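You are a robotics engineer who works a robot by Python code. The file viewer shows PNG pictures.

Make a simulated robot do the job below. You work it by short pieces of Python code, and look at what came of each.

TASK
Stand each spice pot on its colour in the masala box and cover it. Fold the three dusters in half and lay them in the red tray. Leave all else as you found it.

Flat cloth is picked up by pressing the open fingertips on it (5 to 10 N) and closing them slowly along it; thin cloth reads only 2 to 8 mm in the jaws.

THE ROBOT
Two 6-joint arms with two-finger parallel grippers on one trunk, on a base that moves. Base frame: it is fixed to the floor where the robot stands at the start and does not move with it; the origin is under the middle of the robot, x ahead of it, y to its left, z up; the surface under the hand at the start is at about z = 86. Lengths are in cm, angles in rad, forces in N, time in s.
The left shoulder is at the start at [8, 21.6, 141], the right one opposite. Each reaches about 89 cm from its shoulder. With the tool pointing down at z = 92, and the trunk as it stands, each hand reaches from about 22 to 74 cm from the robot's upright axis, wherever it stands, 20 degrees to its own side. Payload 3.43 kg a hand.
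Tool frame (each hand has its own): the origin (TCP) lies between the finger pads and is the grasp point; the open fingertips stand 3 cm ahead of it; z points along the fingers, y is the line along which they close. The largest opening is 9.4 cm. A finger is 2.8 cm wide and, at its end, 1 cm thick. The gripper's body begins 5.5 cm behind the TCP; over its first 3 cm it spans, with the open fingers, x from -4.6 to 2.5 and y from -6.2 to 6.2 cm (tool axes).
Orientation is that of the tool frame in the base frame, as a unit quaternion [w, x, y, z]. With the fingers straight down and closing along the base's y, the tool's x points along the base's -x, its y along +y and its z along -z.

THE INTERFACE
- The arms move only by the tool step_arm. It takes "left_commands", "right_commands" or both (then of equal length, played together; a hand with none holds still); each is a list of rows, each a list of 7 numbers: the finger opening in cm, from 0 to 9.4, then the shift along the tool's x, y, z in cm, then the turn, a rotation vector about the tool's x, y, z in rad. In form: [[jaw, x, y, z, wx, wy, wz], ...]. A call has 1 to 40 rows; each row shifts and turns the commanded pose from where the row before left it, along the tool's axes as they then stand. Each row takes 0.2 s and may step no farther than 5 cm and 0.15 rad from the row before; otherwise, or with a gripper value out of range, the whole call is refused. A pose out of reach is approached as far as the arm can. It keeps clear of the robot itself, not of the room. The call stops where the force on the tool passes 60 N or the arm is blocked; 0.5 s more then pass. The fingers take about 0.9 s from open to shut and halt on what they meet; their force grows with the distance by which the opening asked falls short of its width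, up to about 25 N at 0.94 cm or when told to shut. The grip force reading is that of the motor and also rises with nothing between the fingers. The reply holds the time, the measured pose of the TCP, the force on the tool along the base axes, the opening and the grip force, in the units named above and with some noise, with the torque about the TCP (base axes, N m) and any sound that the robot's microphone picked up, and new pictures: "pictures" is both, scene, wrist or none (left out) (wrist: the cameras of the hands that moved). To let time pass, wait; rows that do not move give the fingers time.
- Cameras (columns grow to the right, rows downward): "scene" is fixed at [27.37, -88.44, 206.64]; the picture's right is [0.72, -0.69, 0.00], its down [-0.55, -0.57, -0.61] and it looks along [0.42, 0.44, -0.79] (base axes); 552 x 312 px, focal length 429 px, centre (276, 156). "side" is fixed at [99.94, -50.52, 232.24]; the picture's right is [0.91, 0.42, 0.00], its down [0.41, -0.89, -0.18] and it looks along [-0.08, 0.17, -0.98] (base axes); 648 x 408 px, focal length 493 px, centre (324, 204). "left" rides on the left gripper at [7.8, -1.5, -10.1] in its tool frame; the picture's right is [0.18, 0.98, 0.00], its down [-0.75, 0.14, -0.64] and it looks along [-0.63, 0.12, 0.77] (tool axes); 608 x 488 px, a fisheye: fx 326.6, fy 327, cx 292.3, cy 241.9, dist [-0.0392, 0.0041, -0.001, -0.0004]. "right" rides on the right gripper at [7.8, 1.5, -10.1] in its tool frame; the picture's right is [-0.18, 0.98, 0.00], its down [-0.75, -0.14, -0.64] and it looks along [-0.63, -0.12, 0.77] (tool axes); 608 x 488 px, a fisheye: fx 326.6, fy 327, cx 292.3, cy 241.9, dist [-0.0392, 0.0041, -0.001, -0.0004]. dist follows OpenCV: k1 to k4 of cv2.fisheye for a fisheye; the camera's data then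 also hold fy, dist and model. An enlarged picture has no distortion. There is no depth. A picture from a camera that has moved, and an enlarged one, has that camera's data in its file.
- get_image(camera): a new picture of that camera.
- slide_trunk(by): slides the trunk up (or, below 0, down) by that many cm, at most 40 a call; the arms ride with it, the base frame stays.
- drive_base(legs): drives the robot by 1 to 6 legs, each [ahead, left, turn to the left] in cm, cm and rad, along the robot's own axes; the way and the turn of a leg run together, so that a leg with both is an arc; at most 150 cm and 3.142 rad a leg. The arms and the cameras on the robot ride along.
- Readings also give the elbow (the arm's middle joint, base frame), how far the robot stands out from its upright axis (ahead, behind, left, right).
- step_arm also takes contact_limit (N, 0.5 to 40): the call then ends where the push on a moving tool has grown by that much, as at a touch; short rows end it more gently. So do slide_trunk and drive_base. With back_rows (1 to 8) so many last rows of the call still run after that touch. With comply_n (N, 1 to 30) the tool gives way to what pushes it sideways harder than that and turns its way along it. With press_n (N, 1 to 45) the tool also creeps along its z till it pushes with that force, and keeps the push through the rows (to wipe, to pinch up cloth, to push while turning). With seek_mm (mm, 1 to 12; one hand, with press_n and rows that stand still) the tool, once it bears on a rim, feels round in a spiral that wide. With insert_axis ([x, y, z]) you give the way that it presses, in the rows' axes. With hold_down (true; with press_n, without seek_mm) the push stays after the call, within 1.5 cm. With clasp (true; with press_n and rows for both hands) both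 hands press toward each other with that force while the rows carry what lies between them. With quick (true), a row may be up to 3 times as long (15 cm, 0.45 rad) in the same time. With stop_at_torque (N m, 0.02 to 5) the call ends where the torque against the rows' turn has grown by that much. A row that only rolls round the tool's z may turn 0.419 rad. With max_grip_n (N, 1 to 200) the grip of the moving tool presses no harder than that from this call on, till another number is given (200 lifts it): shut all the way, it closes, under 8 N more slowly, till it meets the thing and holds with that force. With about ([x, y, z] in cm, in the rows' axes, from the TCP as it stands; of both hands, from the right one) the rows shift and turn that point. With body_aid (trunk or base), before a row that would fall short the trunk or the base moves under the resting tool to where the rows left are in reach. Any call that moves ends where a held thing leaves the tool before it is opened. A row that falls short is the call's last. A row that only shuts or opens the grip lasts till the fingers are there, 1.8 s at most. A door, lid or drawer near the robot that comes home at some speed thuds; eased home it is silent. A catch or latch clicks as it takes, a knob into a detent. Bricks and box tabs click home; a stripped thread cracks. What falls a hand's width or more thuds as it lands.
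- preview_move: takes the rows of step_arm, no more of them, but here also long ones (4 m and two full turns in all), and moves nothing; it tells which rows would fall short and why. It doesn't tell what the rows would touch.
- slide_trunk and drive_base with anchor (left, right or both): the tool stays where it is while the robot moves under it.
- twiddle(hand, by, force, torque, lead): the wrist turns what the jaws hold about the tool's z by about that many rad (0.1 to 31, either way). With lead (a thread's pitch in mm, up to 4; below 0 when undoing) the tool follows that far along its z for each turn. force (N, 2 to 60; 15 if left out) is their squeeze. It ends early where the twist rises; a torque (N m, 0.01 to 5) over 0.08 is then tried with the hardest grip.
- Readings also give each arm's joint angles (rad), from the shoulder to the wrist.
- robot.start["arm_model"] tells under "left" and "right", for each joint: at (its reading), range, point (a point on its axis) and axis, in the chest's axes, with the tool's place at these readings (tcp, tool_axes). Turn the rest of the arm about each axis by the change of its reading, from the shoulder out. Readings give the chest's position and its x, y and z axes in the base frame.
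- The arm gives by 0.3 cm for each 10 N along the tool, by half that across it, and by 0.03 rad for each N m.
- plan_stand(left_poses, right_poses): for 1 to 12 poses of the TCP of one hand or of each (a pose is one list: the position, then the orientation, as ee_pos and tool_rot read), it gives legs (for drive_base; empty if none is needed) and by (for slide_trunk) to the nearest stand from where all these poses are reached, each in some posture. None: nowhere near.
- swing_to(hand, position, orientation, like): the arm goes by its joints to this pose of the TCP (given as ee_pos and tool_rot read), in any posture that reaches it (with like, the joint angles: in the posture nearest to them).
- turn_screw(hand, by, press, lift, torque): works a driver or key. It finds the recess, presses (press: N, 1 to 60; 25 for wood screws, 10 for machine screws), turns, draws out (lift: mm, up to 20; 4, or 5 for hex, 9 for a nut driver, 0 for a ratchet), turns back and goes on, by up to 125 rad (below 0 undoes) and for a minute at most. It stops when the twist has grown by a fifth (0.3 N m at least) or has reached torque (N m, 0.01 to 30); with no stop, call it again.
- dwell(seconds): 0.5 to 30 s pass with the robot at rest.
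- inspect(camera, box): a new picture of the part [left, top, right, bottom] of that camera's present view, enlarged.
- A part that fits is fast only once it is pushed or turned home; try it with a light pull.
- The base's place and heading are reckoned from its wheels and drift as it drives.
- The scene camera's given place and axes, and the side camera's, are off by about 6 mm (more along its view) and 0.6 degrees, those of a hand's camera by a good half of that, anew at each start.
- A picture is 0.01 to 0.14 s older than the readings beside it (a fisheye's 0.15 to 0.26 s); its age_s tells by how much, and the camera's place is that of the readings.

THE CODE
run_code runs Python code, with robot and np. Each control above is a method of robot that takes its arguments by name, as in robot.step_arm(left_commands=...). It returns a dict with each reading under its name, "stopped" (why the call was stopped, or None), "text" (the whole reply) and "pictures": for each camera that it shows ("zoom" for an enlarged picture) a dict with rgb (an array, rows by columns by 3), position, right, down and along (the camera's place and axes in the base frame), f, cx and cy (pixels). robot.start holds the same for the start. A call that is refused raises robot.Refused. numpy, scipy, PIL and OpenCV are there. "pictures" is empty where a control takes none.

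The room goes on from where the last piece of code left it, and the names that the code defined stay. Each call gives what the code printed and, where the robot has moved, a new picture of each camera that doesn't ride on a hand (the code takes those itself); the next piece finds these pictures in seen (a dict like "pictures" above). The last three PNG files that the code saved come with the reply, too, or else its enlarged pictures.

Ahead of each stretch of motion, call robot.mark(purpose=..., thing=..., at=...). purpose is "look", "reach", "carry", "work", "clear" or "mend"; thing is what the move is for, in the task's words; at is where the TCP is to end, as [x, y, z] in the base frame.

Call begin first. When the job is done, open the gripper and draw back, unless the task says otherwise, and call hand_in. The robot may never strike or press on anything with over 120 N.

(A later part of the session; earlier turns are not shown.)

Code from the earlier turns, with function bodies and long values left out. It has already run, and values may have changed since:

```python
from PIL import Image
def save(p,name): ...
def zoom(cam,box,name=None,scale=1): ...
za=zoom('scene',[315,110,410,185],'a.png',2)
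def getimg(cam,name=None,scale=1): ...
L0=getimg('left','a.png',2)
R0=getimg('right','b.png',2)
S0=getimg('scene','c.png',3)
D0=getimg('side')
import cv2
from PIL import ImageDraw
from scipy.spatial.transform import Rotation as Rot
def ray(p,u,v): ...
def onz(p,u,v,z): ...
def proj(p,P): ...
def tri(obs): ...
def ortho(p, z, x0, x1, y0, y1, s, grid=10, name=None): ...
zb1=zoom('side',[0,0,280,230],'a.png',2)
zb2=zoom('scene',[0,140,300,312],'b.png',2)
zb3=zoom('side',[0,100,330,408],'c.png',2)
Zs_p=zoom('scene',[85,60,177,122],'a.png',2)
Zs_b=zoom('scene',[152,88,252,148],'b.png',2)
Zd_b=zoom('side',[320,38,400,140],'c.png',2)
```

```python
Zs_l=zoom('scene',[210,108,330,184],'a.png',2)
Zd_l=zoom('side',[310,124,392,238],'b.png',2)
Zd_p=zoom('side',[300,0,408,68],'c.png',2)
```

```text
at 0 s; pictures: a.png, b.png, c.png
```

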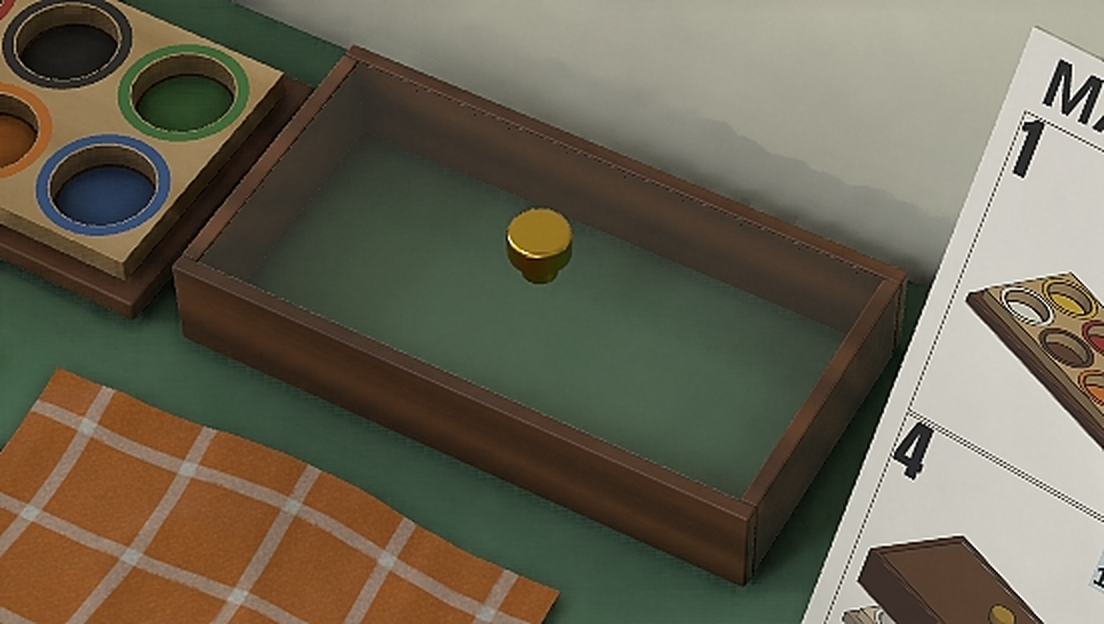

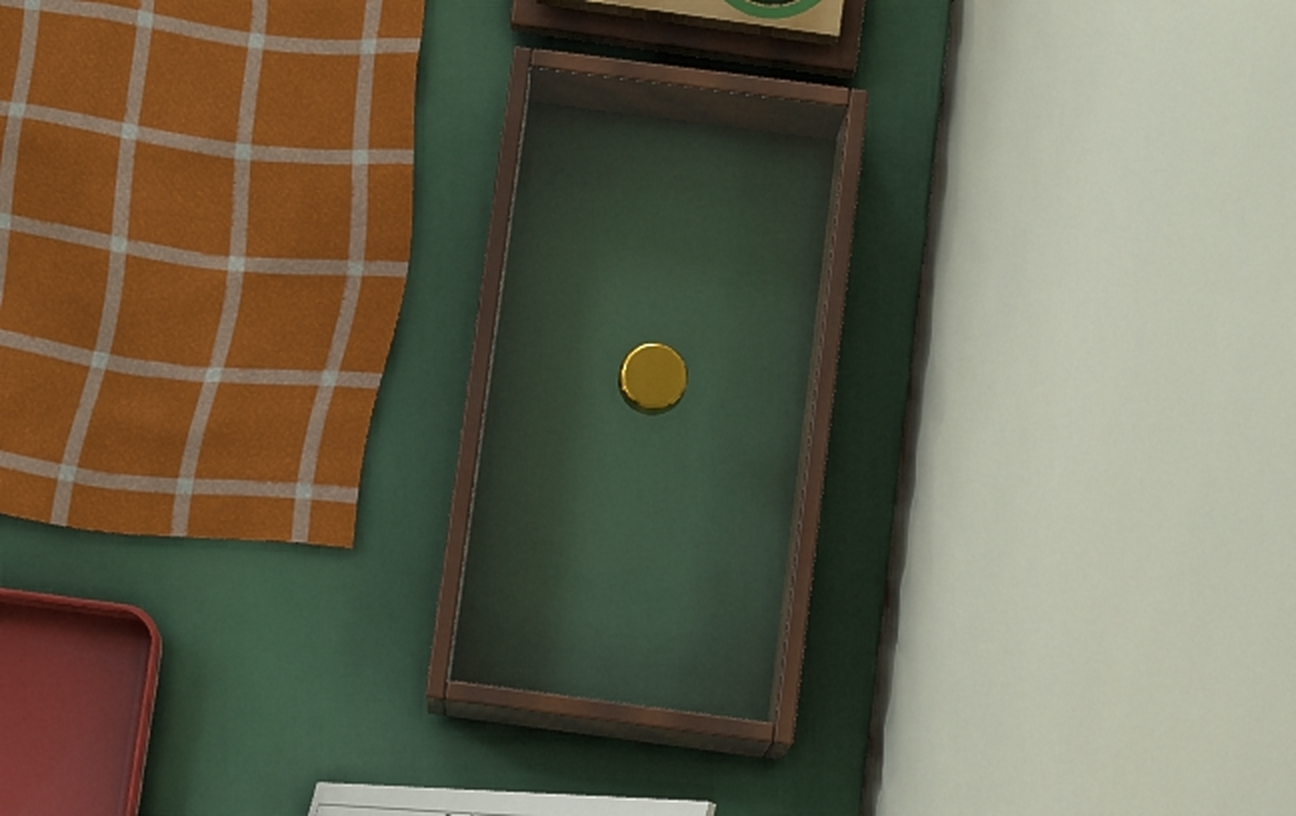

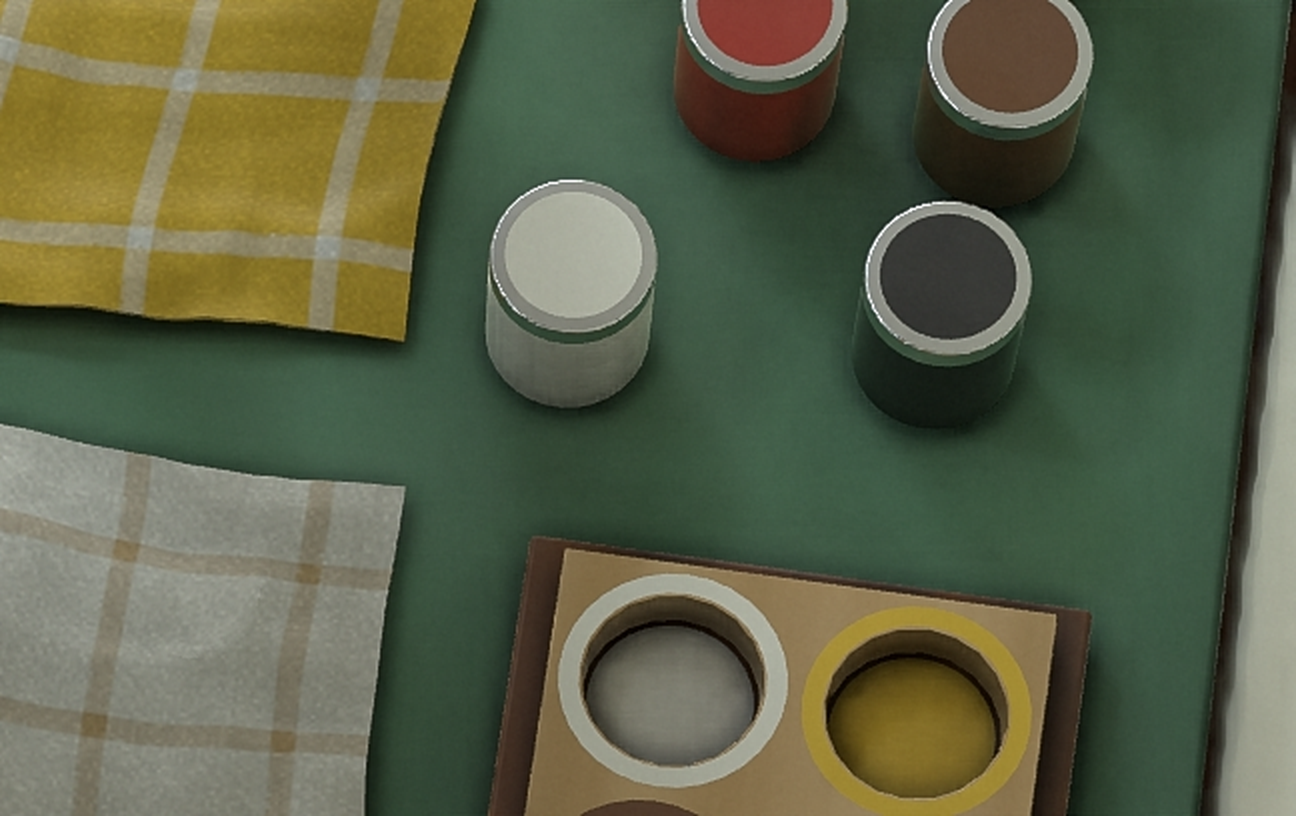

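```python
Zs_y=zoom('scene',[30,90,160,172],'a.png',2)
Zs_o=zoom('scene',[95,120,280,242],'b.png',2)
Zd_c=zoom('side',[215,0,345,208],'c.png',2)
```

```text
at 0 s; pictures: a.png, b.png, c.png
```

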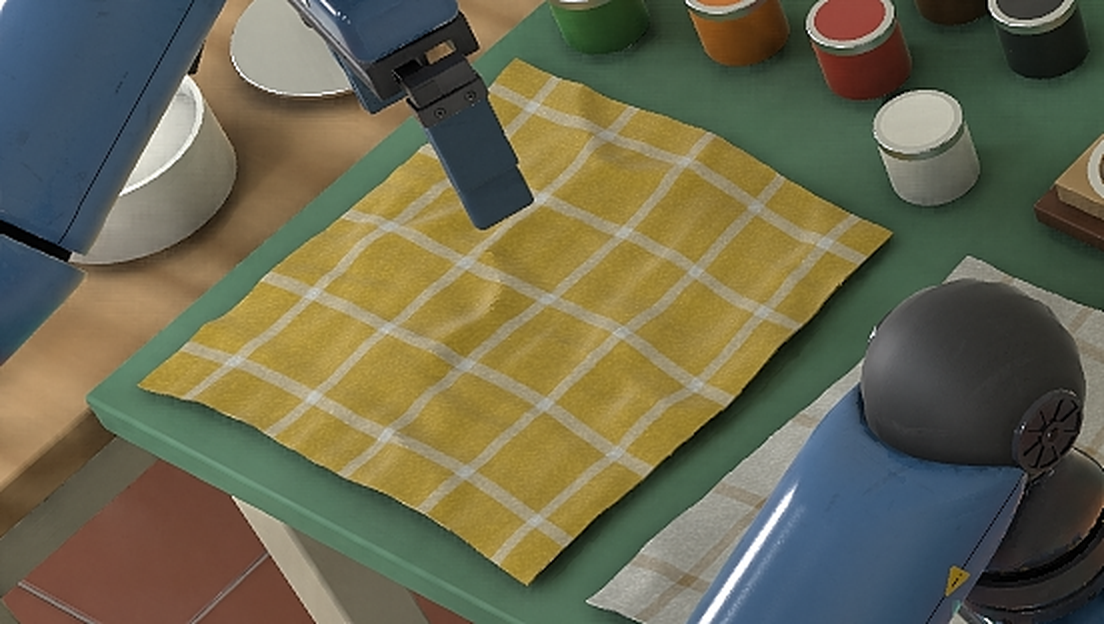

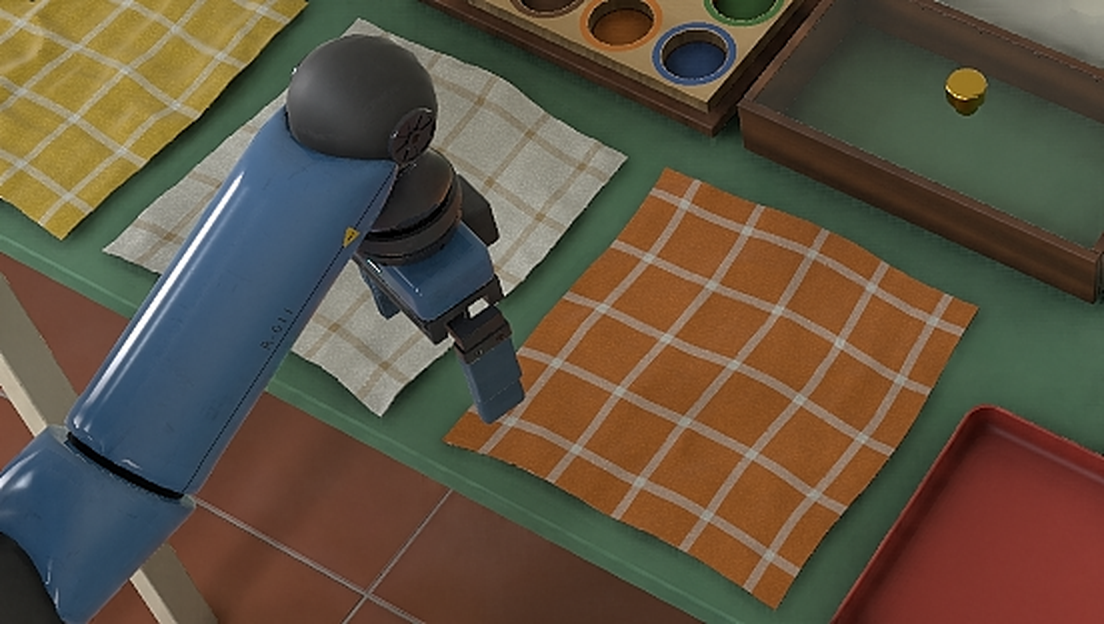

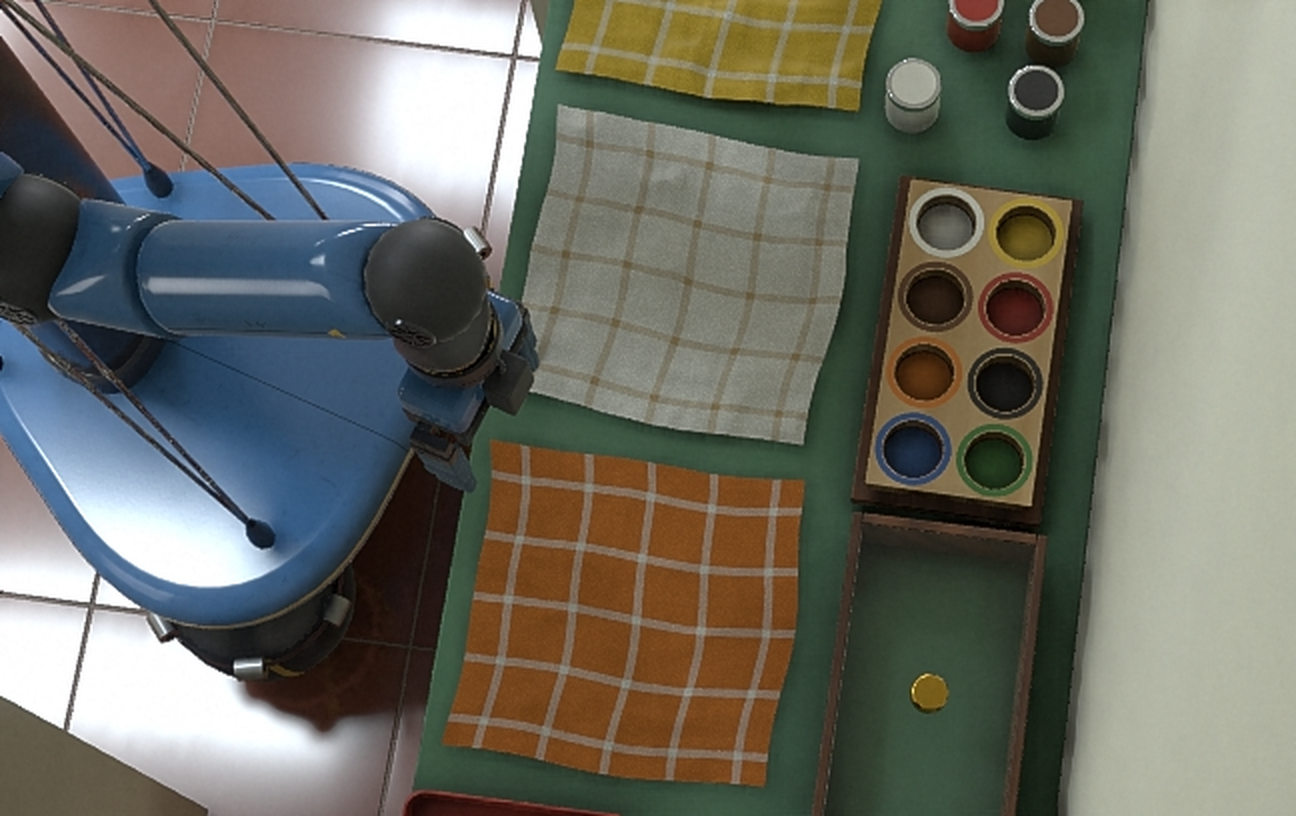

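```python
from scipy.optimize import least_squares
PIC=dict(Zs_o=(Zs_o,'scene'),Zs_y=(Zs_y,'scene'),Zs_l=(Zs_l,'scene'),Zs_b=(Zs_b,'scene'),Zs_p=(Zs_p,'scene'),Zd_c=(Zd_c,'side'),Zd_b=(Zd_b,'side'),Zd_l=(Zd_l,'side'),Zd_p=(Zd_p,'side'),R0=(R0,'right'),L0=(L0,'left'))
OBS={
'oNL':dict(Zs_o=(444,440),Zd_c=(492,440),R0=(600,197)),
'oNR':dict(Zs_o=(777,608),Zd_c=(444,744),R0=(173,468)),
'oFL':dict(Zs_o=(667,168),Zd_c=(804,480),Zs_l=(57,368),Zd_b=(327,675)),
'oFR':dict(Zs_o=(978,307),Zd_c=(765,786),Zs_l=(560,592),Zd_l=(353,548)),
'o11':dict(Zd_c=(525,479),R0=(572,304)),
'o12':dict(Zs_o=(575,449),Zd_c=(519,540),R0=(466,367)),
'o21':dict(Zs_o=(555,364),Zd_c=(588,487),R0=(632,404)),
'o22':dict(Zs_o=(620,390),Zd_c=(582,549),R0=(529,454)),
'o31':dict(Zs_o=(602,307),Zd_c=(651,497),R0=(677,490)),
'o32':dict(Zs_o=(667,338),Zd_c=(645,560),R0=(577,527)),
'o23':dict(Zs_o=(686,422),Zd_c=(573,608),R0=(439,495)),
'o15':dict(Zs_o=(770,556),Zd_c=(484,721),R0=(232,492)),
'gNR':dict(Zs_o=(381,416),R0=(710,131)),
'gNL':dict(Zs_o=(103,249),Zs_y=(586,601),Zd_c=(559,105),L0=(91,58)),
'gFL':dict(Zs_o=(358,18),Zs_y=(968,256),Zd_c=(858,158),Zd_p=(405,487),R0=(1179,449)),
'gFR':dict(Zs_o=(628,157),Zd_c=(803,443),Zd_b=(323,603)),
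'yNR':dict(Zs_y=(528,585),Zd_c=(556,69),L0=(138,14)),
'yFR':dict(Zs_y=(892,233),Zd_c=(859,110),Zd_p=(404,341)),
'y11':dict(Zs_y=(533,521),L0=(198,55),Zd_c=(595,53)),
'y12':dict(Zs_y=(465,472),L0=(322,20)),
'y21':dict(Zs_y=(614,453),L0=(226,175),Zd_c=(654,64)),
'y22':dict(Zs_y=(543,404),L0=(353,154)),
'y23':dict(Zs_y=(463,366),L0=(496,122)),
'y24':dict(Zs_y=(388,328),L0=(650,101)),
'y25':dict(Zs_y=(313,293),L0=(796,94)),
'y31':dict(Zs_y=(695,386),L0=(250,297),Zd_c=(713,73)),
'y32':dict(Zs_y=(621,333),L0=(368,289)),
'y33':dict(Zs_y=(548,298),L0=(506,263)),
'y34':dict(Zs_y=(467,262),L0=(652,241)),
'y35':dict(Zs_y=(388,227),L0=(795,231)),
'y42':dict(Zs_y=(695,271),L0=(398,396),Zd_p=(185,80)),
'y43':dict(Zs_y=(625,232),L0=(526,385)),
'y52':dict(Zs_y=(756,207),L0=(447,487),Zd_p=(367,89)),
'y53':dict(Zs_y=(685,162),L0=(558,490)),
'y54':dict(Zs_y=(608,134),L0=(671,467)),
'bNL':dict(Zs_b=(126,270),Zd_b=(544,62),Zd_p=(565,549)),
'bFL':dict(Zs_b=(346,52),Zd_b=(873,104),Zd_p=(1056,615)),
'bFR':dict(Zs_b=(919,301),Zd_b=(790,728)),
'bNR':dict(Zs_b=(718,541),Zd_b=(452,682)),
'h_white':dict(Zs_b=(255,244.5),Zd_b=(616.5,149),R0=(1121,580)),
'h_yellow':dict(Zs_b=(361.5,136),Zd_b=(779,171),R0=(1107,630)),
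'h_brown':dict(Zs_b=(396,308),Zd_b=(594,301)),
'h_red':dict(Zs_b=(502,197.5),Zd_b=(757.5,323),R0=(1038,665)),
'h_orange':dict(Zs_b=(541.5,375),Zd_b=(571.5,455)),
'h_black':dict(Zs_b=(645,260.5),Zd_b=(736,478)),
'h_blue':dict(Zs_b=(690.5,442),Zd_b=(548.5,611)),
'h_green':dict(Zs_b=(792,325),Zd_b=(714.5,634.5)),
'p_white':dict(Zs_p=(674,460),Zd_p=(573,254)),
'p_black':dict(Zs_p=(823,295),Zd_p=(948,275)),
'p_brown':dict(Zs_p=(704,226),Zd_p=(1010,51)),
'p_red':dict(Zs_p=(583,323),Zd_p=(764,4)),
'lNL':dict(Zs_l=(173,264),Zd_l=(515,46)),
'lFL':dict(Zs_l=(353,45),Zd_l=(866,90)),
'lFR':dict(Zs_l=(907,273),Zd_l=(792,743)),
'lNR':dict(Zs_l=(749,518),Zd_l=(427,696)),
'knob':dict(Zs_l=(539,232),Zd_l=(654,374)),
}
def corr(p,c):
    # c: 6 numbers in the camera's own axes
    M=np.stack([p['right'],p['down'],p['along']],1); q=dict(p)
    q['position']=p['position']+M@c[:3]; N=M@Rot.from_rotvec(c[3:]).as_matrix()
    q['right'],q['down'],q['along']=N[:,0],N[:,1],N[:,2]; return q
cams=['scene','side','left','right']; names=list(OBS)
X0=np.array([tri([(PIC[k][0],u/2,v/2) for k,(u,v) in OBS[n].items()])[0] for n in names])
SIG={'scene':np.array([.4,.4,.8,.007,.007,.007]),'side':np.array([.4,.4,.8,.007,.007,.007]),'left':np.array([.22,.22,.3,.004,.004,.004]),'right':np.array([.22,.22,.3,.004,.004,.004])}
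def resf(x):
    C={c:x[6*i:6*i+6] for i,c in enumerate(cams)}; zc=x[24]; X=x[25:].reshape(-1,3)
    P={k:corr(p,C[c]) for k,(p,c) in PIC.items()}
    r=[C[c]/SIG[c] for c in cams]
    for n,Xn in zip(names,X):
        for k,(u,v) in OBS[n].items():
            r.append((proj(P[k],Xn)-np.array([u,v])/2)/0.8)
        if n[0] in 'oyg': r.append([(Xn[2]-zc)/0.25])
    return np.concatenate(r)
sol=least_squares(resf,np.r_[np.zeros(24),86.3,X0.ravel()],loss='soft_l1')
CC={c:sol.x[6*i:6*i+6] for i,c in enumerate(cams)}
for c in cams: print(c,CC[c][:3],np.degrees(CC[c][3:]))
print('zc',sol.x[24],'rms',np.sqrt(np.mean(sol.fun**2)),np.abs(sol.fun).max())
PT=dict(zip(names,sol.x[25:].reshape(-1,3)))
for n in names: print(n,PT[n])
```

```text
scene [0.09 0.   0.45] [ 0.12  0.13 -0.12]
side [ 0.02  0.08 -0.03] [-0.27 -0.21 -0.21]
left [ 0.03 -0.31  0.13] [ 0.08 -0.07  0.35]
right [ 0.02  0.24 -0.29] [-0.14 -0.01  0.01]
zc 86.3536526915855 rms 0.41485423081765005 2.0388721122915143
oNL [ 52.45 -11.37  86.29]
oNR [ 60.16 -34.95  86.21]
oFL [76.38 -3.9  86.41]
oFR [ 84.05 -27.49  86.39]
o11 [ 56.31 -13.11  86.39]
o12 [ 58.13 -17.74  86.37]
o21 [ 61.11 -11.59  86.35]
o22 [ 62.86 -16.28  86.36]
o31 [ 65.99 -10.22  86.41]
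o32 [ 67.64 -15.08  86.21]
o23 [ 64.42 -20.97  86.3 ]
o15 [ 62.2  -31.98  86.27]
gNR [50.56 -7.31 86.45]
gNL [44.4  16.95 86.27]
gFL [68.79 22.81 86.4 ]
gFR [75.01 -1.3  86.44]
yNR [42.93 19.48 86.42]
yFR [66.96 26.74 86.26]
y11 [44.97 22.5  86.46]
y12 [44.04 27.33 86.5 ]
y21 [49.74 23.74 86.26]
y22 [48.85 28.81 86.26]
y23 [47.3  33.57 86.3 ]
y24 [45.78 38.28 86.28]
y25 [44.22 42.89 86.3 ]
y31 [54.66 24.7  86.38]
y32 [53.75 29.76 86.71]
y33 [52.35 34.6  86.33]
y34 [50.63 39.4  86.39]
y35 [48.99 44.23 86.43]
y42 [58.45 31.04 86.5 ]
y43 [57.32 35.99 86.23]
y52 [62.98 33.07 86.21]
y53 [62.03 37.99 86.49]
y54 [60.18 42.54 86.3 ]
bNL [73.82 21.84 88.67]
bFL [86.24 25.52 88.72]
bFR [93.6   0.91 88.62]
bNR [81.2  -2.9  88.69]
h_white [77.91 19.69 88.64]
h_yellow [84.03 21.51 88.66]
h_brown [79.72 13.5  88.76]
h_red [85.85 15.32 88.73]
h_orange [81.54  7.39 88.69]
h_black [87.66  9.19 88.74]
h_blue [83.35  1.25 88.73]
h_green [89.48  3.07 88.74]
p_white [70.82 28.81 90.05]
p_black [79.96 32.4  90.06]
p_brown [78.84 39.02 89.97]
p_red [72.4  37.52 90.01]
lNL [81.6  -6.09 91.03]
lFL [95.68 -1.66 90.97]
lFR [104.02 -28.    90.89]
lNR [ 89.88 -32.5   91.05]
knob [ 92.8  -17.03  93.36]
at 0 s; pictures: none, as the robot has not moved
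```

```python
cs=lambda p:corr(p,CC['scene']); cd=lambda p:corr(p,CC['side'])
def oz2(p,u,v,z): return onz(p,u/2,v/2,z)
for n,(u,v) in dict(orange=(419,278),green=(230,264),blue=(415,111),yellow=(594,149)).items():
    PT['p_'+n]=oz2(cs(Zs_p),u,v,90.03); print(n,PT['p_'+n])
PT['yNL']=oz2(cs(Zs_y),137,385,86.35);PT['yFL']=oz2(cs(Zs_y),517,59,86.35);print(PT['yNL'],PT['yFL'])
q=cd(Zd_p)
print('pot dia',np.linalg.norm(oz2(q,490,257,90)-oz2(q,657,257,90)),'bottom',np.linalg.norm(oz2(q,486,332,86)-oz2(q,652,332,86)),'hole',np.linalg.norm(oz2(q,581,680,88.7)-oz2(q,765,680,88.7)),'ring',np.linalg.norm(oz2(q,559,680,88.7)-oz2(q,788,680,88.7)))
print('knob',np.linalg.norm(oz2(cd(Zd_l),620,375,93.3)-oz2(cd(Zd_l),688,375,93.3)))
a=oz2(q,1288,10,86);b=oz2(cd(Zd_l),864,800,86);c=oz2(cs(Zs_p),484,43,86);print('rear edge',a,b,c,np.degrees(np.arctan2(b[0]-c[0],c[1]-b[1])))
f1=oz2(cd(Zd_c),548,5,86);f2=oz2(cd(zb3),510,704,86);print('front',f1,f2,np.degrees(np.arctan2(f2[0]-f1[0],f1[1]-f2[1])))
TA=np.radians(17.7); U=np.array([np.cos(TA),np.sin(TA),0]); V=np.array([-np.sin(TA),np.cos(TA),0]); Z=np.array([0,0,1.])
uv=lambda P:np.array([P[:2]@U[:2],P[:2]@V[:2]])
print([uv(k) for k in (a,b,c,f1,f2)], 'wall',uv(oz2(q,1250,500,86)))
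for n in PT:
    if n[:2] in('p_','h_') or n[1] in 'NF' or n=='knob': print(n,uv(PT[n]))
print('base outline',[oz2(cd(zb1),u,v,22)[:2].round(0).tolist() for u,v in [(380,280),(385,345),(420,420),(470,495),(530,548),(600,565),(680,545),(730,500),(780,420)]])
Zs_t=zoom('scene',[215,190,395,305],'a.png',2); Zd_t=zoom('side',[180,195,310,330],'b.png',2)
```

```text
orange [69.14 44.06 90.03]
green [64.22 49.84 90.03]
blue [74.16 52.73 90.03]
yellow [78.14 45.8  90.03]
[35.37 43.14 86.35] [59.55 50.62 86.35]
pot dia 4.3730605603943165 bottom 4.458092931153751 hole 4.794801008168831 ring 5.967439310681265
knob 2.7471810766066658
rear edge [84.6 45.8 86. ] [107.85 -28.15  86.  ] [80.16 59.39 86.  ] 17.550927483910257
front [39.49 24.75 86.  ] [ 74.15 -84.79  86.  ] 17.560297051783774
[array([94.52, 17.91]), array([ 94.19, -59.61]), array([94.43, 32.21]), array([45.14, 11.57]), array([  44.86, -103.32])] wall [94.9   3.47]
oNL [ 46.51 -26.78]
oNR [ 46.69 -51.59]
oFL [ 71.58 -26.93]
oFR [ 71.72 -51.75]
gNR [ 45.94 -22.34]
gNL [47.46  2.65]
gFL [72.47  0.81]
gFR [ 71.07 -24.04]
yNR [46.82  5.51]
yFR [71.92  5.12]
bNL [76.96 -1.64]
bFL [89.92 -1.91]
bFR [ 89.45 -27.59]
bNR [ 76.48 -27.45]
h_white [80.21 -4.93]
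h_yellow [86.6  -5.05]
h_brown [ 80.05 -11.38]
h_red [ 86.44 -11.5 ]
h_orange [ 79.92 -17.75]
h_black [ 86.3 -17.9]
h_blue [ 79.79 -24.15]
h_green [ 86.18 -24.28]
p_white [76.23  5.91]
p_black [86.02  6.55]
p_brown [86.97 13.2 ]
p_red [80.38 13.73]
lNL [ 75.89 -30.61]
lFL [ 90.65 -30.67]
lFR [ 90.58 -58.3 ]
lNR [ 75.74 -58.29]
knob [ 83.23 -44.43]
p_orange [79.26 20.96]
p_green [76.33 27.95]
p_blue [86.68 27.68]
p_yellow [88.36 19.87]
yNL [46.81 30.34]
yFL [72.12 30.12]
base outline [[-31.0, -5.0], [-26.0, -13.0], [-17.0, -20.0], [-6.0, -26.0], [4.0, -28.0], [13.0, -27.0], [21.0, -20.0], [24.0, -12.0], [25.0, -0.0]]
at 0 s; pictures: a.png, b.png
```

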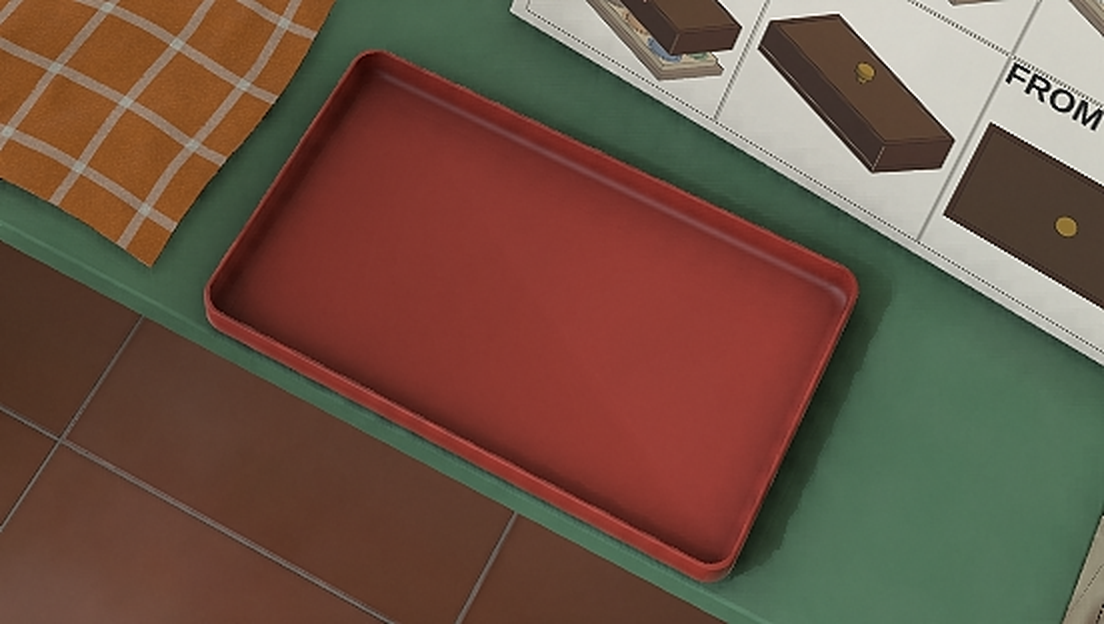

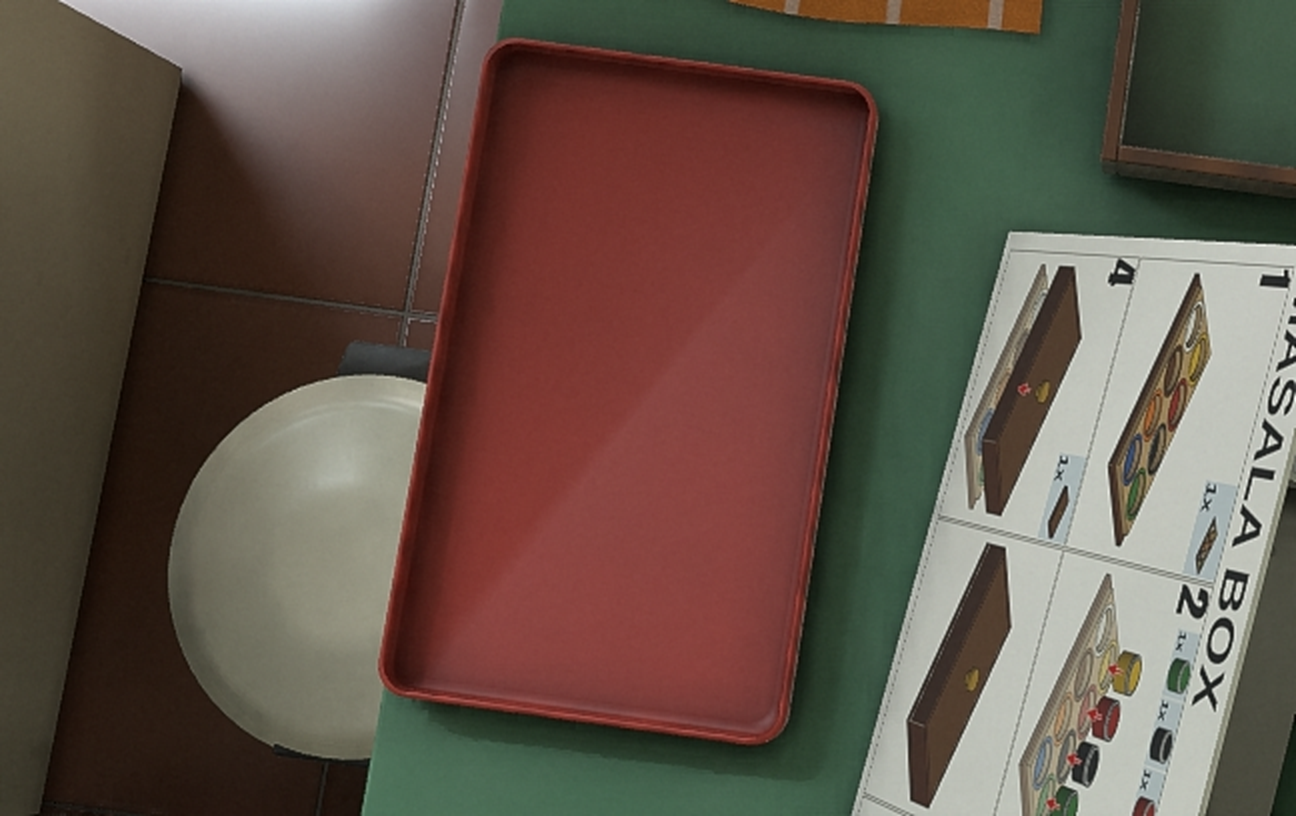

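```python
for n,a,b in [('tFL',(367,44),(881,84)),('tFR',(864,274),(784,748)),('tNR',(722,579),(376,694)),('tNL',(200,303),(487,36))]:
    X,res=tri([(cs(Zs_t),a[0]/2,a[1]/2),(cd(Zd_t),b[0]/2,b[1]/2)]);PT[n]=X;print(n,X,uv(X),np.round(res,2))
print('card',uv(oz2(cd(Zd_t),1009,232,86)), uv(oz2(cd(zb3),706,731,86)))
X,res=tri([(cs(za),273/2,10/2),(cd(zb3),955/2,360/2)]);print('card top L',X,uv(X),res)
print('cab',uv(oz2(cd(zb3),444,282,0)),[uv(oz2(cd(zb3),200,108,z)) for z in (86,90,94)],[uv(oz2(cd(zb3),205,150,z)) for z in (82,86,90)])
AM=robot.start['arm_model']
def q2R(q): return Rot.from_quat([q[1],q[2],q[3],q[0]]).as_matrix()
def R2q(R):
    x,y,z,w=Rot.from_matrix(R).as_quat(); return [w,x,y,z]
def Rz(a): return np.array([[np.cos(a),-np.sin(a),0],[np.sin(a),np.cos(a),0],[0,0,1]])
def Ry(a): return np.array([[np.cos(a),0,np.sin(a)],[0,1,0],[-np.sin(a),0,np.cos(a)]])
def rv(v):
    return cv2.Rodrigues(np.asarray(v,float))[0]
RD=np.diag([-1.,1,-1])
def ori(yaw,tilt=0):  # degrees; yaw from the table's normal, fingers lean ahead by tilt
    return Rz(TA+np.radians(yaw))@Ry(-np.radians(tilt))@RD
JI=[0,1,3,4,5,6]
def fk(h,q):
    m=AM[h]; R=np.eye(3); t=np.zeros(3); ax=[];pt=[]
    for i in JI:
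        a=np.array(m['axis'][i]);p=np.array(m['point'][i])
        ax.append(R@a);pt.append(R@p+t)
        Ri=rv(a*(q[i]-m['at'][i])); t=R@(p-Ri@p)+t; R=R@Ri
    P=R@np.array(m['tcp'])+t; RT=R@np.array(m['tool_axes']).T
    J=np.array([np.r_[np.cross(a,P-p),a*20] for a,p in zip(ax,pt)]).T
    return P,RT,J,pt
def ik(h,P,R,stand,q0=None):
    x,y,th,zc=stand; B=Rz(th); P=B.T@(np.asarray(P)-[x,y,zc]); R=B.T@R
    q=np.array(AM[h]['at'] if q0 is None else q0,float); rg=np.array(AM[h]['range'])
    for it in range(60):
        p,r,J,pt=fk(h,q); e=np.r_[P-p,20*cv2.Rodrigues(R@r.T)[0].ravel()]
        if np.linalg.norm(e)<.02: break
        d=J.T@np.linalg.solve(J@J.T+1.0*np.eye(6),e); d*=min(1,.4/np.abs(d).max()); q[JI]+=d; q[3]=max(q[3],.2)
    mg=np.minimum(q-rg[:,0],rg[:,1]-q)[JI].min()
    return q,np.linalg.norm(e),mg,[B@k+[x,y,zc] for k in pt]
def W(u,v,z): return u*U+v*V+z*Z
print(fk('left',robot.start['left_joint angles'])[:2])
# clearance of the fingers for each pot and yaw
def fclear(c,yaw,others,jaw=6.0,th=1.4):
    a=np.radians(yaw); f=np.array([np.cos(a),np.sin(a)]); l=np.array([-f[1],f[0]]); m=9
    for o in others:
        d=o-c; dx=max(abs(d@f)-1.8,0); y=abs(d@l); dy=max(jaw/2-y,y-jaw/2-th,0); m=min(m,np.hypot(dx,dy)-2.2)
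    return m
order=['green','black','red','yellow','blue','orange','brown','white']
yaws=np.arange(-70,71,10); print(yaws)
for i,n in enumerate(order):
    print(n,'pick',np.round([fclear(uv(PT['p_'+n]),y,[uv(PT['p_'+m]) for m in order[i+1:]]) for y in yaws],1))
    print(n,'place',np.round([fclear(uv(PT['h_'+n]),y,[uv(PT['h_'+m]) for m in order[:i]],5.4) for y in yaws],1))
```

```text
tFL [ 78.31 -33.43  88.11] [ 64.44 -55.65] [0.09 0.09]
tFR [ 87.94 -63.8   88.38] [ 64.38 -87.51] [0.06 0.06]
tNR [ 69.32 -69.69  88.26] [ 44.85 -87.47] [0.09 0.09]
tNL [ 59.86 -39.52  88.69] [ 45.01 -55.85] [0.13 0.13]
card [ 71.5  -61.76] [  66.16 -103.39]
card top L [101.88 -34.37 112.36] [ 86.61 -63.71] [np.float64(0.027533715163420857), np.float64(0.027533715163397234)]
cab [ -0.27 -47.27] [array([ -2.62, -42.15]), array([ -0.37, -43.14]), array([  1.89, -44.14])] [array([ -3.16, -46.18]), array([ -0.95, -47.04]), array([  1.26, -47.91])]
(array([ 51.85,  37.27, -42.84]), array([[-1.,  0.,  0.],
       [ 0.,  1.,  0.],
       [-0.,  0., -1.]]))
[-70 -60 -50 -40 -30 -20 -10   0  10  20  30  40  50  60  70]
green pick [3.4 3.5 3.3 2.7 2.  1.3 0.8 0.6 0.8 1.  0.9 0.7 0.7 1.  1.6]
green place [9 9 9 9 9 9 9 9 9 9 9 9 9 9 9]
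black pick [ 1.9  1.3  0.6 -0.  -0.2 -0.   0.1  0.  -0.2 -0.2  0.3  1.   1.7  2.2
  2.3]
black place [ 2.   1.5  0.8  0.2 -0.2 -0.2  0.   0.1 -0.  -0.3 -0.2  0.3  1.   1.6
  2.1]
red pick [-0.3  0.   0.7  1.4  0.9  0.4  0.4  0.6  0.7  0.6  0.4  0.5  0.1 -0.3
 -0.2]
red place [ 2.   1.5  0.8  0.2 -0.2 -0.2  0.   0.1 -0.  -0.3 -0.2  0.3  1.   1.6
  2.1]
yellow pick [ 1.8  1.1  0.4 -0.1 -0.1  0.1  0.2  0.1 -0.1  0.1  0.6  1.1  1.4  2.
  2.3]
yellow place [ 2.   1.5  0.8  0.2 -0.2 -0.2  0.1  0.1  0.  -0.2 -0.1  0.4  1.   1.7
  2.2]
blue pick [3.1 3.2 3.4 3.3 3.1 3.1 3.4 3.9 4.5 5.3 5.8 6.4 6.1 5.5 4.9]
blue place [-0.3 -0.2  0.3  1.   1.6  2.1  2.6  3.   2.5  2.   1.5  0.8  0.2 -0.2
 -0.2]
orange pick [5.9 6.6 7.1 7.1 6.6 5.9 5.2 4.6 4.2 4.  4.1 4.3 4.3 4.  4. ]
orange place [-0.3 -0.2  0.3  0.2 -0.2 -0.2  0.   0.1 -0.  -0.3 -0.2  0.3  0.2 -0.2
 -0.2]
brown pick [6.1 6.3 6.3 6.1 6.  6.2 6.6 7.2 7.9 8.6 9.  9.  8.5 7.8 7.1]
brown place [-0.3 -0.2  0.3  0.2 -0.2 -0.3 -0.   0.1 -0.  -0.3 -0.2  0.3  0.2 -0.2
 -0.2]
white pick [9 9 9 9 9 9 9 9 9 9 9 9 9 9 9]
white place [-0.3 -0.2  0.3  0.2 -0.2 -0.2  0.1  0.2  0.  -0.2 -0.1  0.4  0.2 -0.2
 -0.2]
at 0 s; pictures: none, as the robot has not moved
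```

```python
RL=q2R(robot.start['left_tool_rot']);PL=np.array(robot.start['left_ee_pos'])
for cam in (L0,corr(L0,CC['left'])):
  for u,v in [(386,314),(352,311),(311,367),(282,375),(188,527),(803,377),(832,387),(864,447),(889,457),(968,612),(232,570),(985,640),(190,742),(1000,785)]:
    d=RL.T@ray(cam,u/2,v/2);o=RL.T@(cam['position']-PL);print((u,v),o+d*(1.4-o[0])/d[0])
  print()
TILT=15
def potpose(c,ztop,yaw,tilt=TILT,depth=1.85):
    R=ori(yaw,tilt); f=Rz(TA+np.radians(yaw))[:,0]
    tip=np.array([c[0],c[1],ztop-depth])+f*0.5*depth*np.tan(np.radians(tilt))
    return tip-3*R[:,2],R
PY=dict(green=-40,black=-55,red=-40,yellow=-10,blue=-30,orange=-45,brown=-45,white=-45)
HY=dict(green=-45,black=-50,red=-50,yellow=-50,blue=-40,orange=-45,brown=-45,white=-45)
tests=[('left',)+potpose(PT['h_green'],91.3,-45),('left',)+potpose(PT['p_blue'],90,-30),('left',)+potpose(PT['p_yellow'],90,-10),('left',)+potpose(PT['p_white'],96.5,-45),('left',)+potpose(PT['p_green'],96.5,-40),
 ('right',W(83,-44.4,94.5),ori(0,15)),('right',W(83,-14.6,95.5),ori(0,15)),('right',W(83,-14.6,101),ori(0,15)),
 ('left',W(59.5,27,89),ori(-90)),('right',W(59.5,8.5,89),ori(90)),('right',W(52,-32,98),ori(0,15))]
for u,v,hd in [(26,-7,-8),(24,-7,-10),(24,-7,-17.7),(26,-8,-17.7),(27,-8,-10),(25,-10,-5)]:
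    b=W(u,v,0); st=(b[0],b[1],TA+np.radians(hd),141)
    out=[ik(h,P,R,st) for h,P,R in tests]
    print(u,v,hd,np.round(st,2),'\n elbow',np.array([o[0][3] for o in out]),'\n err',np.array([o[1] for o in out]),'\n marg',np.array([o[2] for o in out]))
```

```text
(386, 314) [ 1.4  -4.65  2.31]
(352, 311) [ 1.4  -5.42  2.28]
(311, 367) [ 1.4  -5.47 -0.16]
(282, 375) [ 1.4  -5.92 -0.54]
(188, 527) [ 1.4  -5.89 -4.54]
(803, 377) [1.4  4.88 2.69]
(832, 387) [1.4  5.62 2.52]
(864, 447) [1.4  5.59 0.14]
(889, 457) [ 1.4   6.17 -0.05]
(968, 612) [ 1.4   6.22 -4.28]
(232, 570) [ 1.4  -4.92 -5.12]
(985, 640) [ 1.4   6.34 -4.88]
(190, 742) [ 1.4  -4.59 -7.59]
(1000, 785) [ 1.4   5.46 -7.52]

(386, 314) [ 1.4  -4.75  3.04]
(352, 311) [ 1.4  -5.55  3.01]
(311, 367) [ 1.4  -5.61  0.48]
(282, 375) [ 1.4  -6.08  0.09]
(188, 527) [ 1.4  -6.04 -4.05]
(803, 377) [1.4  5.04 3.29]
(832, 387) [1.4  5.79 3.1 ]
(864, 447) [1.4  5.75 0.66]
(889, 457) [1.4  6.34 0.46]
(968, 612) [ 1.4   6.36 -3.86]
(232, 570) [ 1.4  -5.05 -4.65]
(985, 640) [ 1.4   6.48 -4.48]
(190, 742) [ 1.4 -4.7 -7.2]
(1000, 785) [ 1.4   5.58 -7.18]

26 -7 -8 [ 26.9    1.24   0.17 141.  ] 
 elbow [1.01 1.41 1.48 2.02 1.89 1.45 1.47 1.58 2.07 1.39 2.52] 
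 err [0.   0.   0.   0.   0.02 0.01 0.   0.   0.   0.   0.  ] 
 marg [0.63 0.41 0.47 0.13 0.07 0.41 0.38 0.23 0.18 0.28 0.05]
24 -7 -10 [ 24.99   0.63   0.13 141.  ] 
 elbow [0.95 1.35 1.42 1.98 1.84 1.32 1.35 1.46 2.04 1.3  2.47] 
 err [0.   0.   0.   0.   0.   0.   0.   0.   0.   0.   0.01] 
 marg [0.66 0.43 0.48 0.14 0.08 0.45 0.43 0.27 0.17 0.31 0.1 ]
24 -7 -17.7 [ 24.99   0.63   0.   141.  ] 
 elbow [1.15 1.42 1.51 2.06 1.89 1.17 1.19 1.31 2.07 1.19 2.4 ] 
 err [0.   0.01 0.   0.   0.   0.   0.01 0.01 0.   0.   0.  ] 
 marg [0.57 0.39 0.45 0.12 0.05 0.52 0.49 0.34 0.18 0.35 0.17]
26 -8 -17.7 [ 27.2    0.28   0.   141.  ] 
 elbow [1.27 1.48 1.58 2.12 1.93 1.29 1.27 1.39 2.09 1.22 2.45] 
 err [0.   0.02 0.   0.   0.   0.   0.01 0.   0.   0.   0.  ] 
 marg [0.52 0.37 0.43 0.11 0.03 0.47 0.45 0.3  0.18 0.34 0.12]
27 -8 -10 [ 28.15   0.59   0.13 141.  ] 
 elbow [1.15 1.45 1.54 2.08 1.91 1.47 1.47 1.58 2.09 1.35 2.53] 
 err [0. 0. 0. 0. 0. 0. 0. 0. 0. 0. 0.] 
 marg [0.57 0.39 0.45 0.12 0.05 0.4  0.38 0.23 0.18 0.29 0.04]
25 -10 -5 [ 26.86  -1.93   0.22 141.  ] 
 elbow [0.99 1.28 1.37 1.96 1.78 1.49 1.44 1.55 2.   1.29 2.53] 
 err [0. 0. 0. 0. 0. 0. 0. 0. 0. 0. 0.] 
 marg [0.64 0.45 0.5  0.13 0.09 0.4  0.39 0.23 0.17 0.31 0.04]
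at 0 s; pictures: none, as the robot has not moved
```

```python
from scipy.spatial.transform import Slerp
ST=dict(robot.start)
def upd(r,show=True):
    for k,v in r.items():
        if k not in('pictures',): ST[k]=v
    if show:
        keep=[l for l in r['text'].split('\n') if not any(s in l for s in('chest axes','stands out','elbow','tool_rot'))]
        print(' | '.join(keep))
    return r
def pose(h): return np.array(ST[h+'_ee_pos'],float),q2R(ST[h+'_tool_rot'])
JAW={'left':9.4,'right':9.4}
robot.mark(purpose='reach',thing='green spice pot',at=[75.9,37.3,98.1])
r=upd(robot.drive_base(legs=[[24,0,0]]))
print(r['text'])
L1=getimg('left','a.png',2);R1=getimg('right','b.png',2)
```

```text
time_s: 3.0 | left_ee_pos: [74.89, 37.56, 98.09] | left_wrist_force: [0.2, 2.6, -2.4] | left_torque: [-0.54, 0.09, 0.04] | left_grip_width: 9.4 | left_gripper_force: 0.1 | left_joint angles: [0.344, 0.36, 0.0, 1.651, 0.0, -2.007, -0.344] | right_ee_pos: [77.55, -12.0, 98.2] | right_wrist_force: [0.5, 1.0, -0.7] | right_torque: [0.02, -0.09, -0.16] | right_grip_width: 9.4 | right_gripper_force: 0.1 | right_joint angles: [-0.197, 0.38, 0.0, 1.621, -0.002, -2.0, 0.197] | trunk travel left (down, up): [-74.1, 9.9] | robot x, y, heading: [22.87, -0.17, 0.004] | chest position: [23.07, 0.14, 140.99]
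time_s: 3.0
left_ee_pos: [74.89, 37.56, 98.09]
left_tool_rot: [0.002, -0.001, 1.0, 0.001]
left_wrist_force: [0.2, 2.6, -2.4]
left_torque: [-0.54, 0.09, 0.04]
left_grip_width: 9.4
left_gripper_force: 0.1
left_joint angles: [0.344, 0.36, 0.0, 1.651, 0.0, -2.007, -0.344]
left_elbow: [46.4, 27.2, 108.4]
right_ee_pos: [77.55, -12.0, 98.2]
right_tool_rot: [0.001, -0.001, 1.0, -0.001]
right_wrist_force: [0.5, 1.0, -0.7]
right_torque: [0.02, -0.09, -0.16]
right_grip_width: 9.4
right_gripper_force: 0.1
right_joint angles: [-0.197, 0.38, 0.0, 1.621, -0.002, -2.0, 0.197]
right_elbow: [47.8, -18.0, 108.7]
trunk travel left (down, up): [-74.1, 9.9]
robot x, y, heading: [22.87, -0.17, 0.004]
stands out: [59.0, 37.0, 44.0, 30.0]
chest position: [23.07, 0.14, 140.99]
chest axes: [[1.0, 0.0025, 0.001], [-0.0025, 1.0, -0.0001], [-0.001, 0.0001, 1.0]]
at 3 s; pictures: scene, side, a.png, b.png
```

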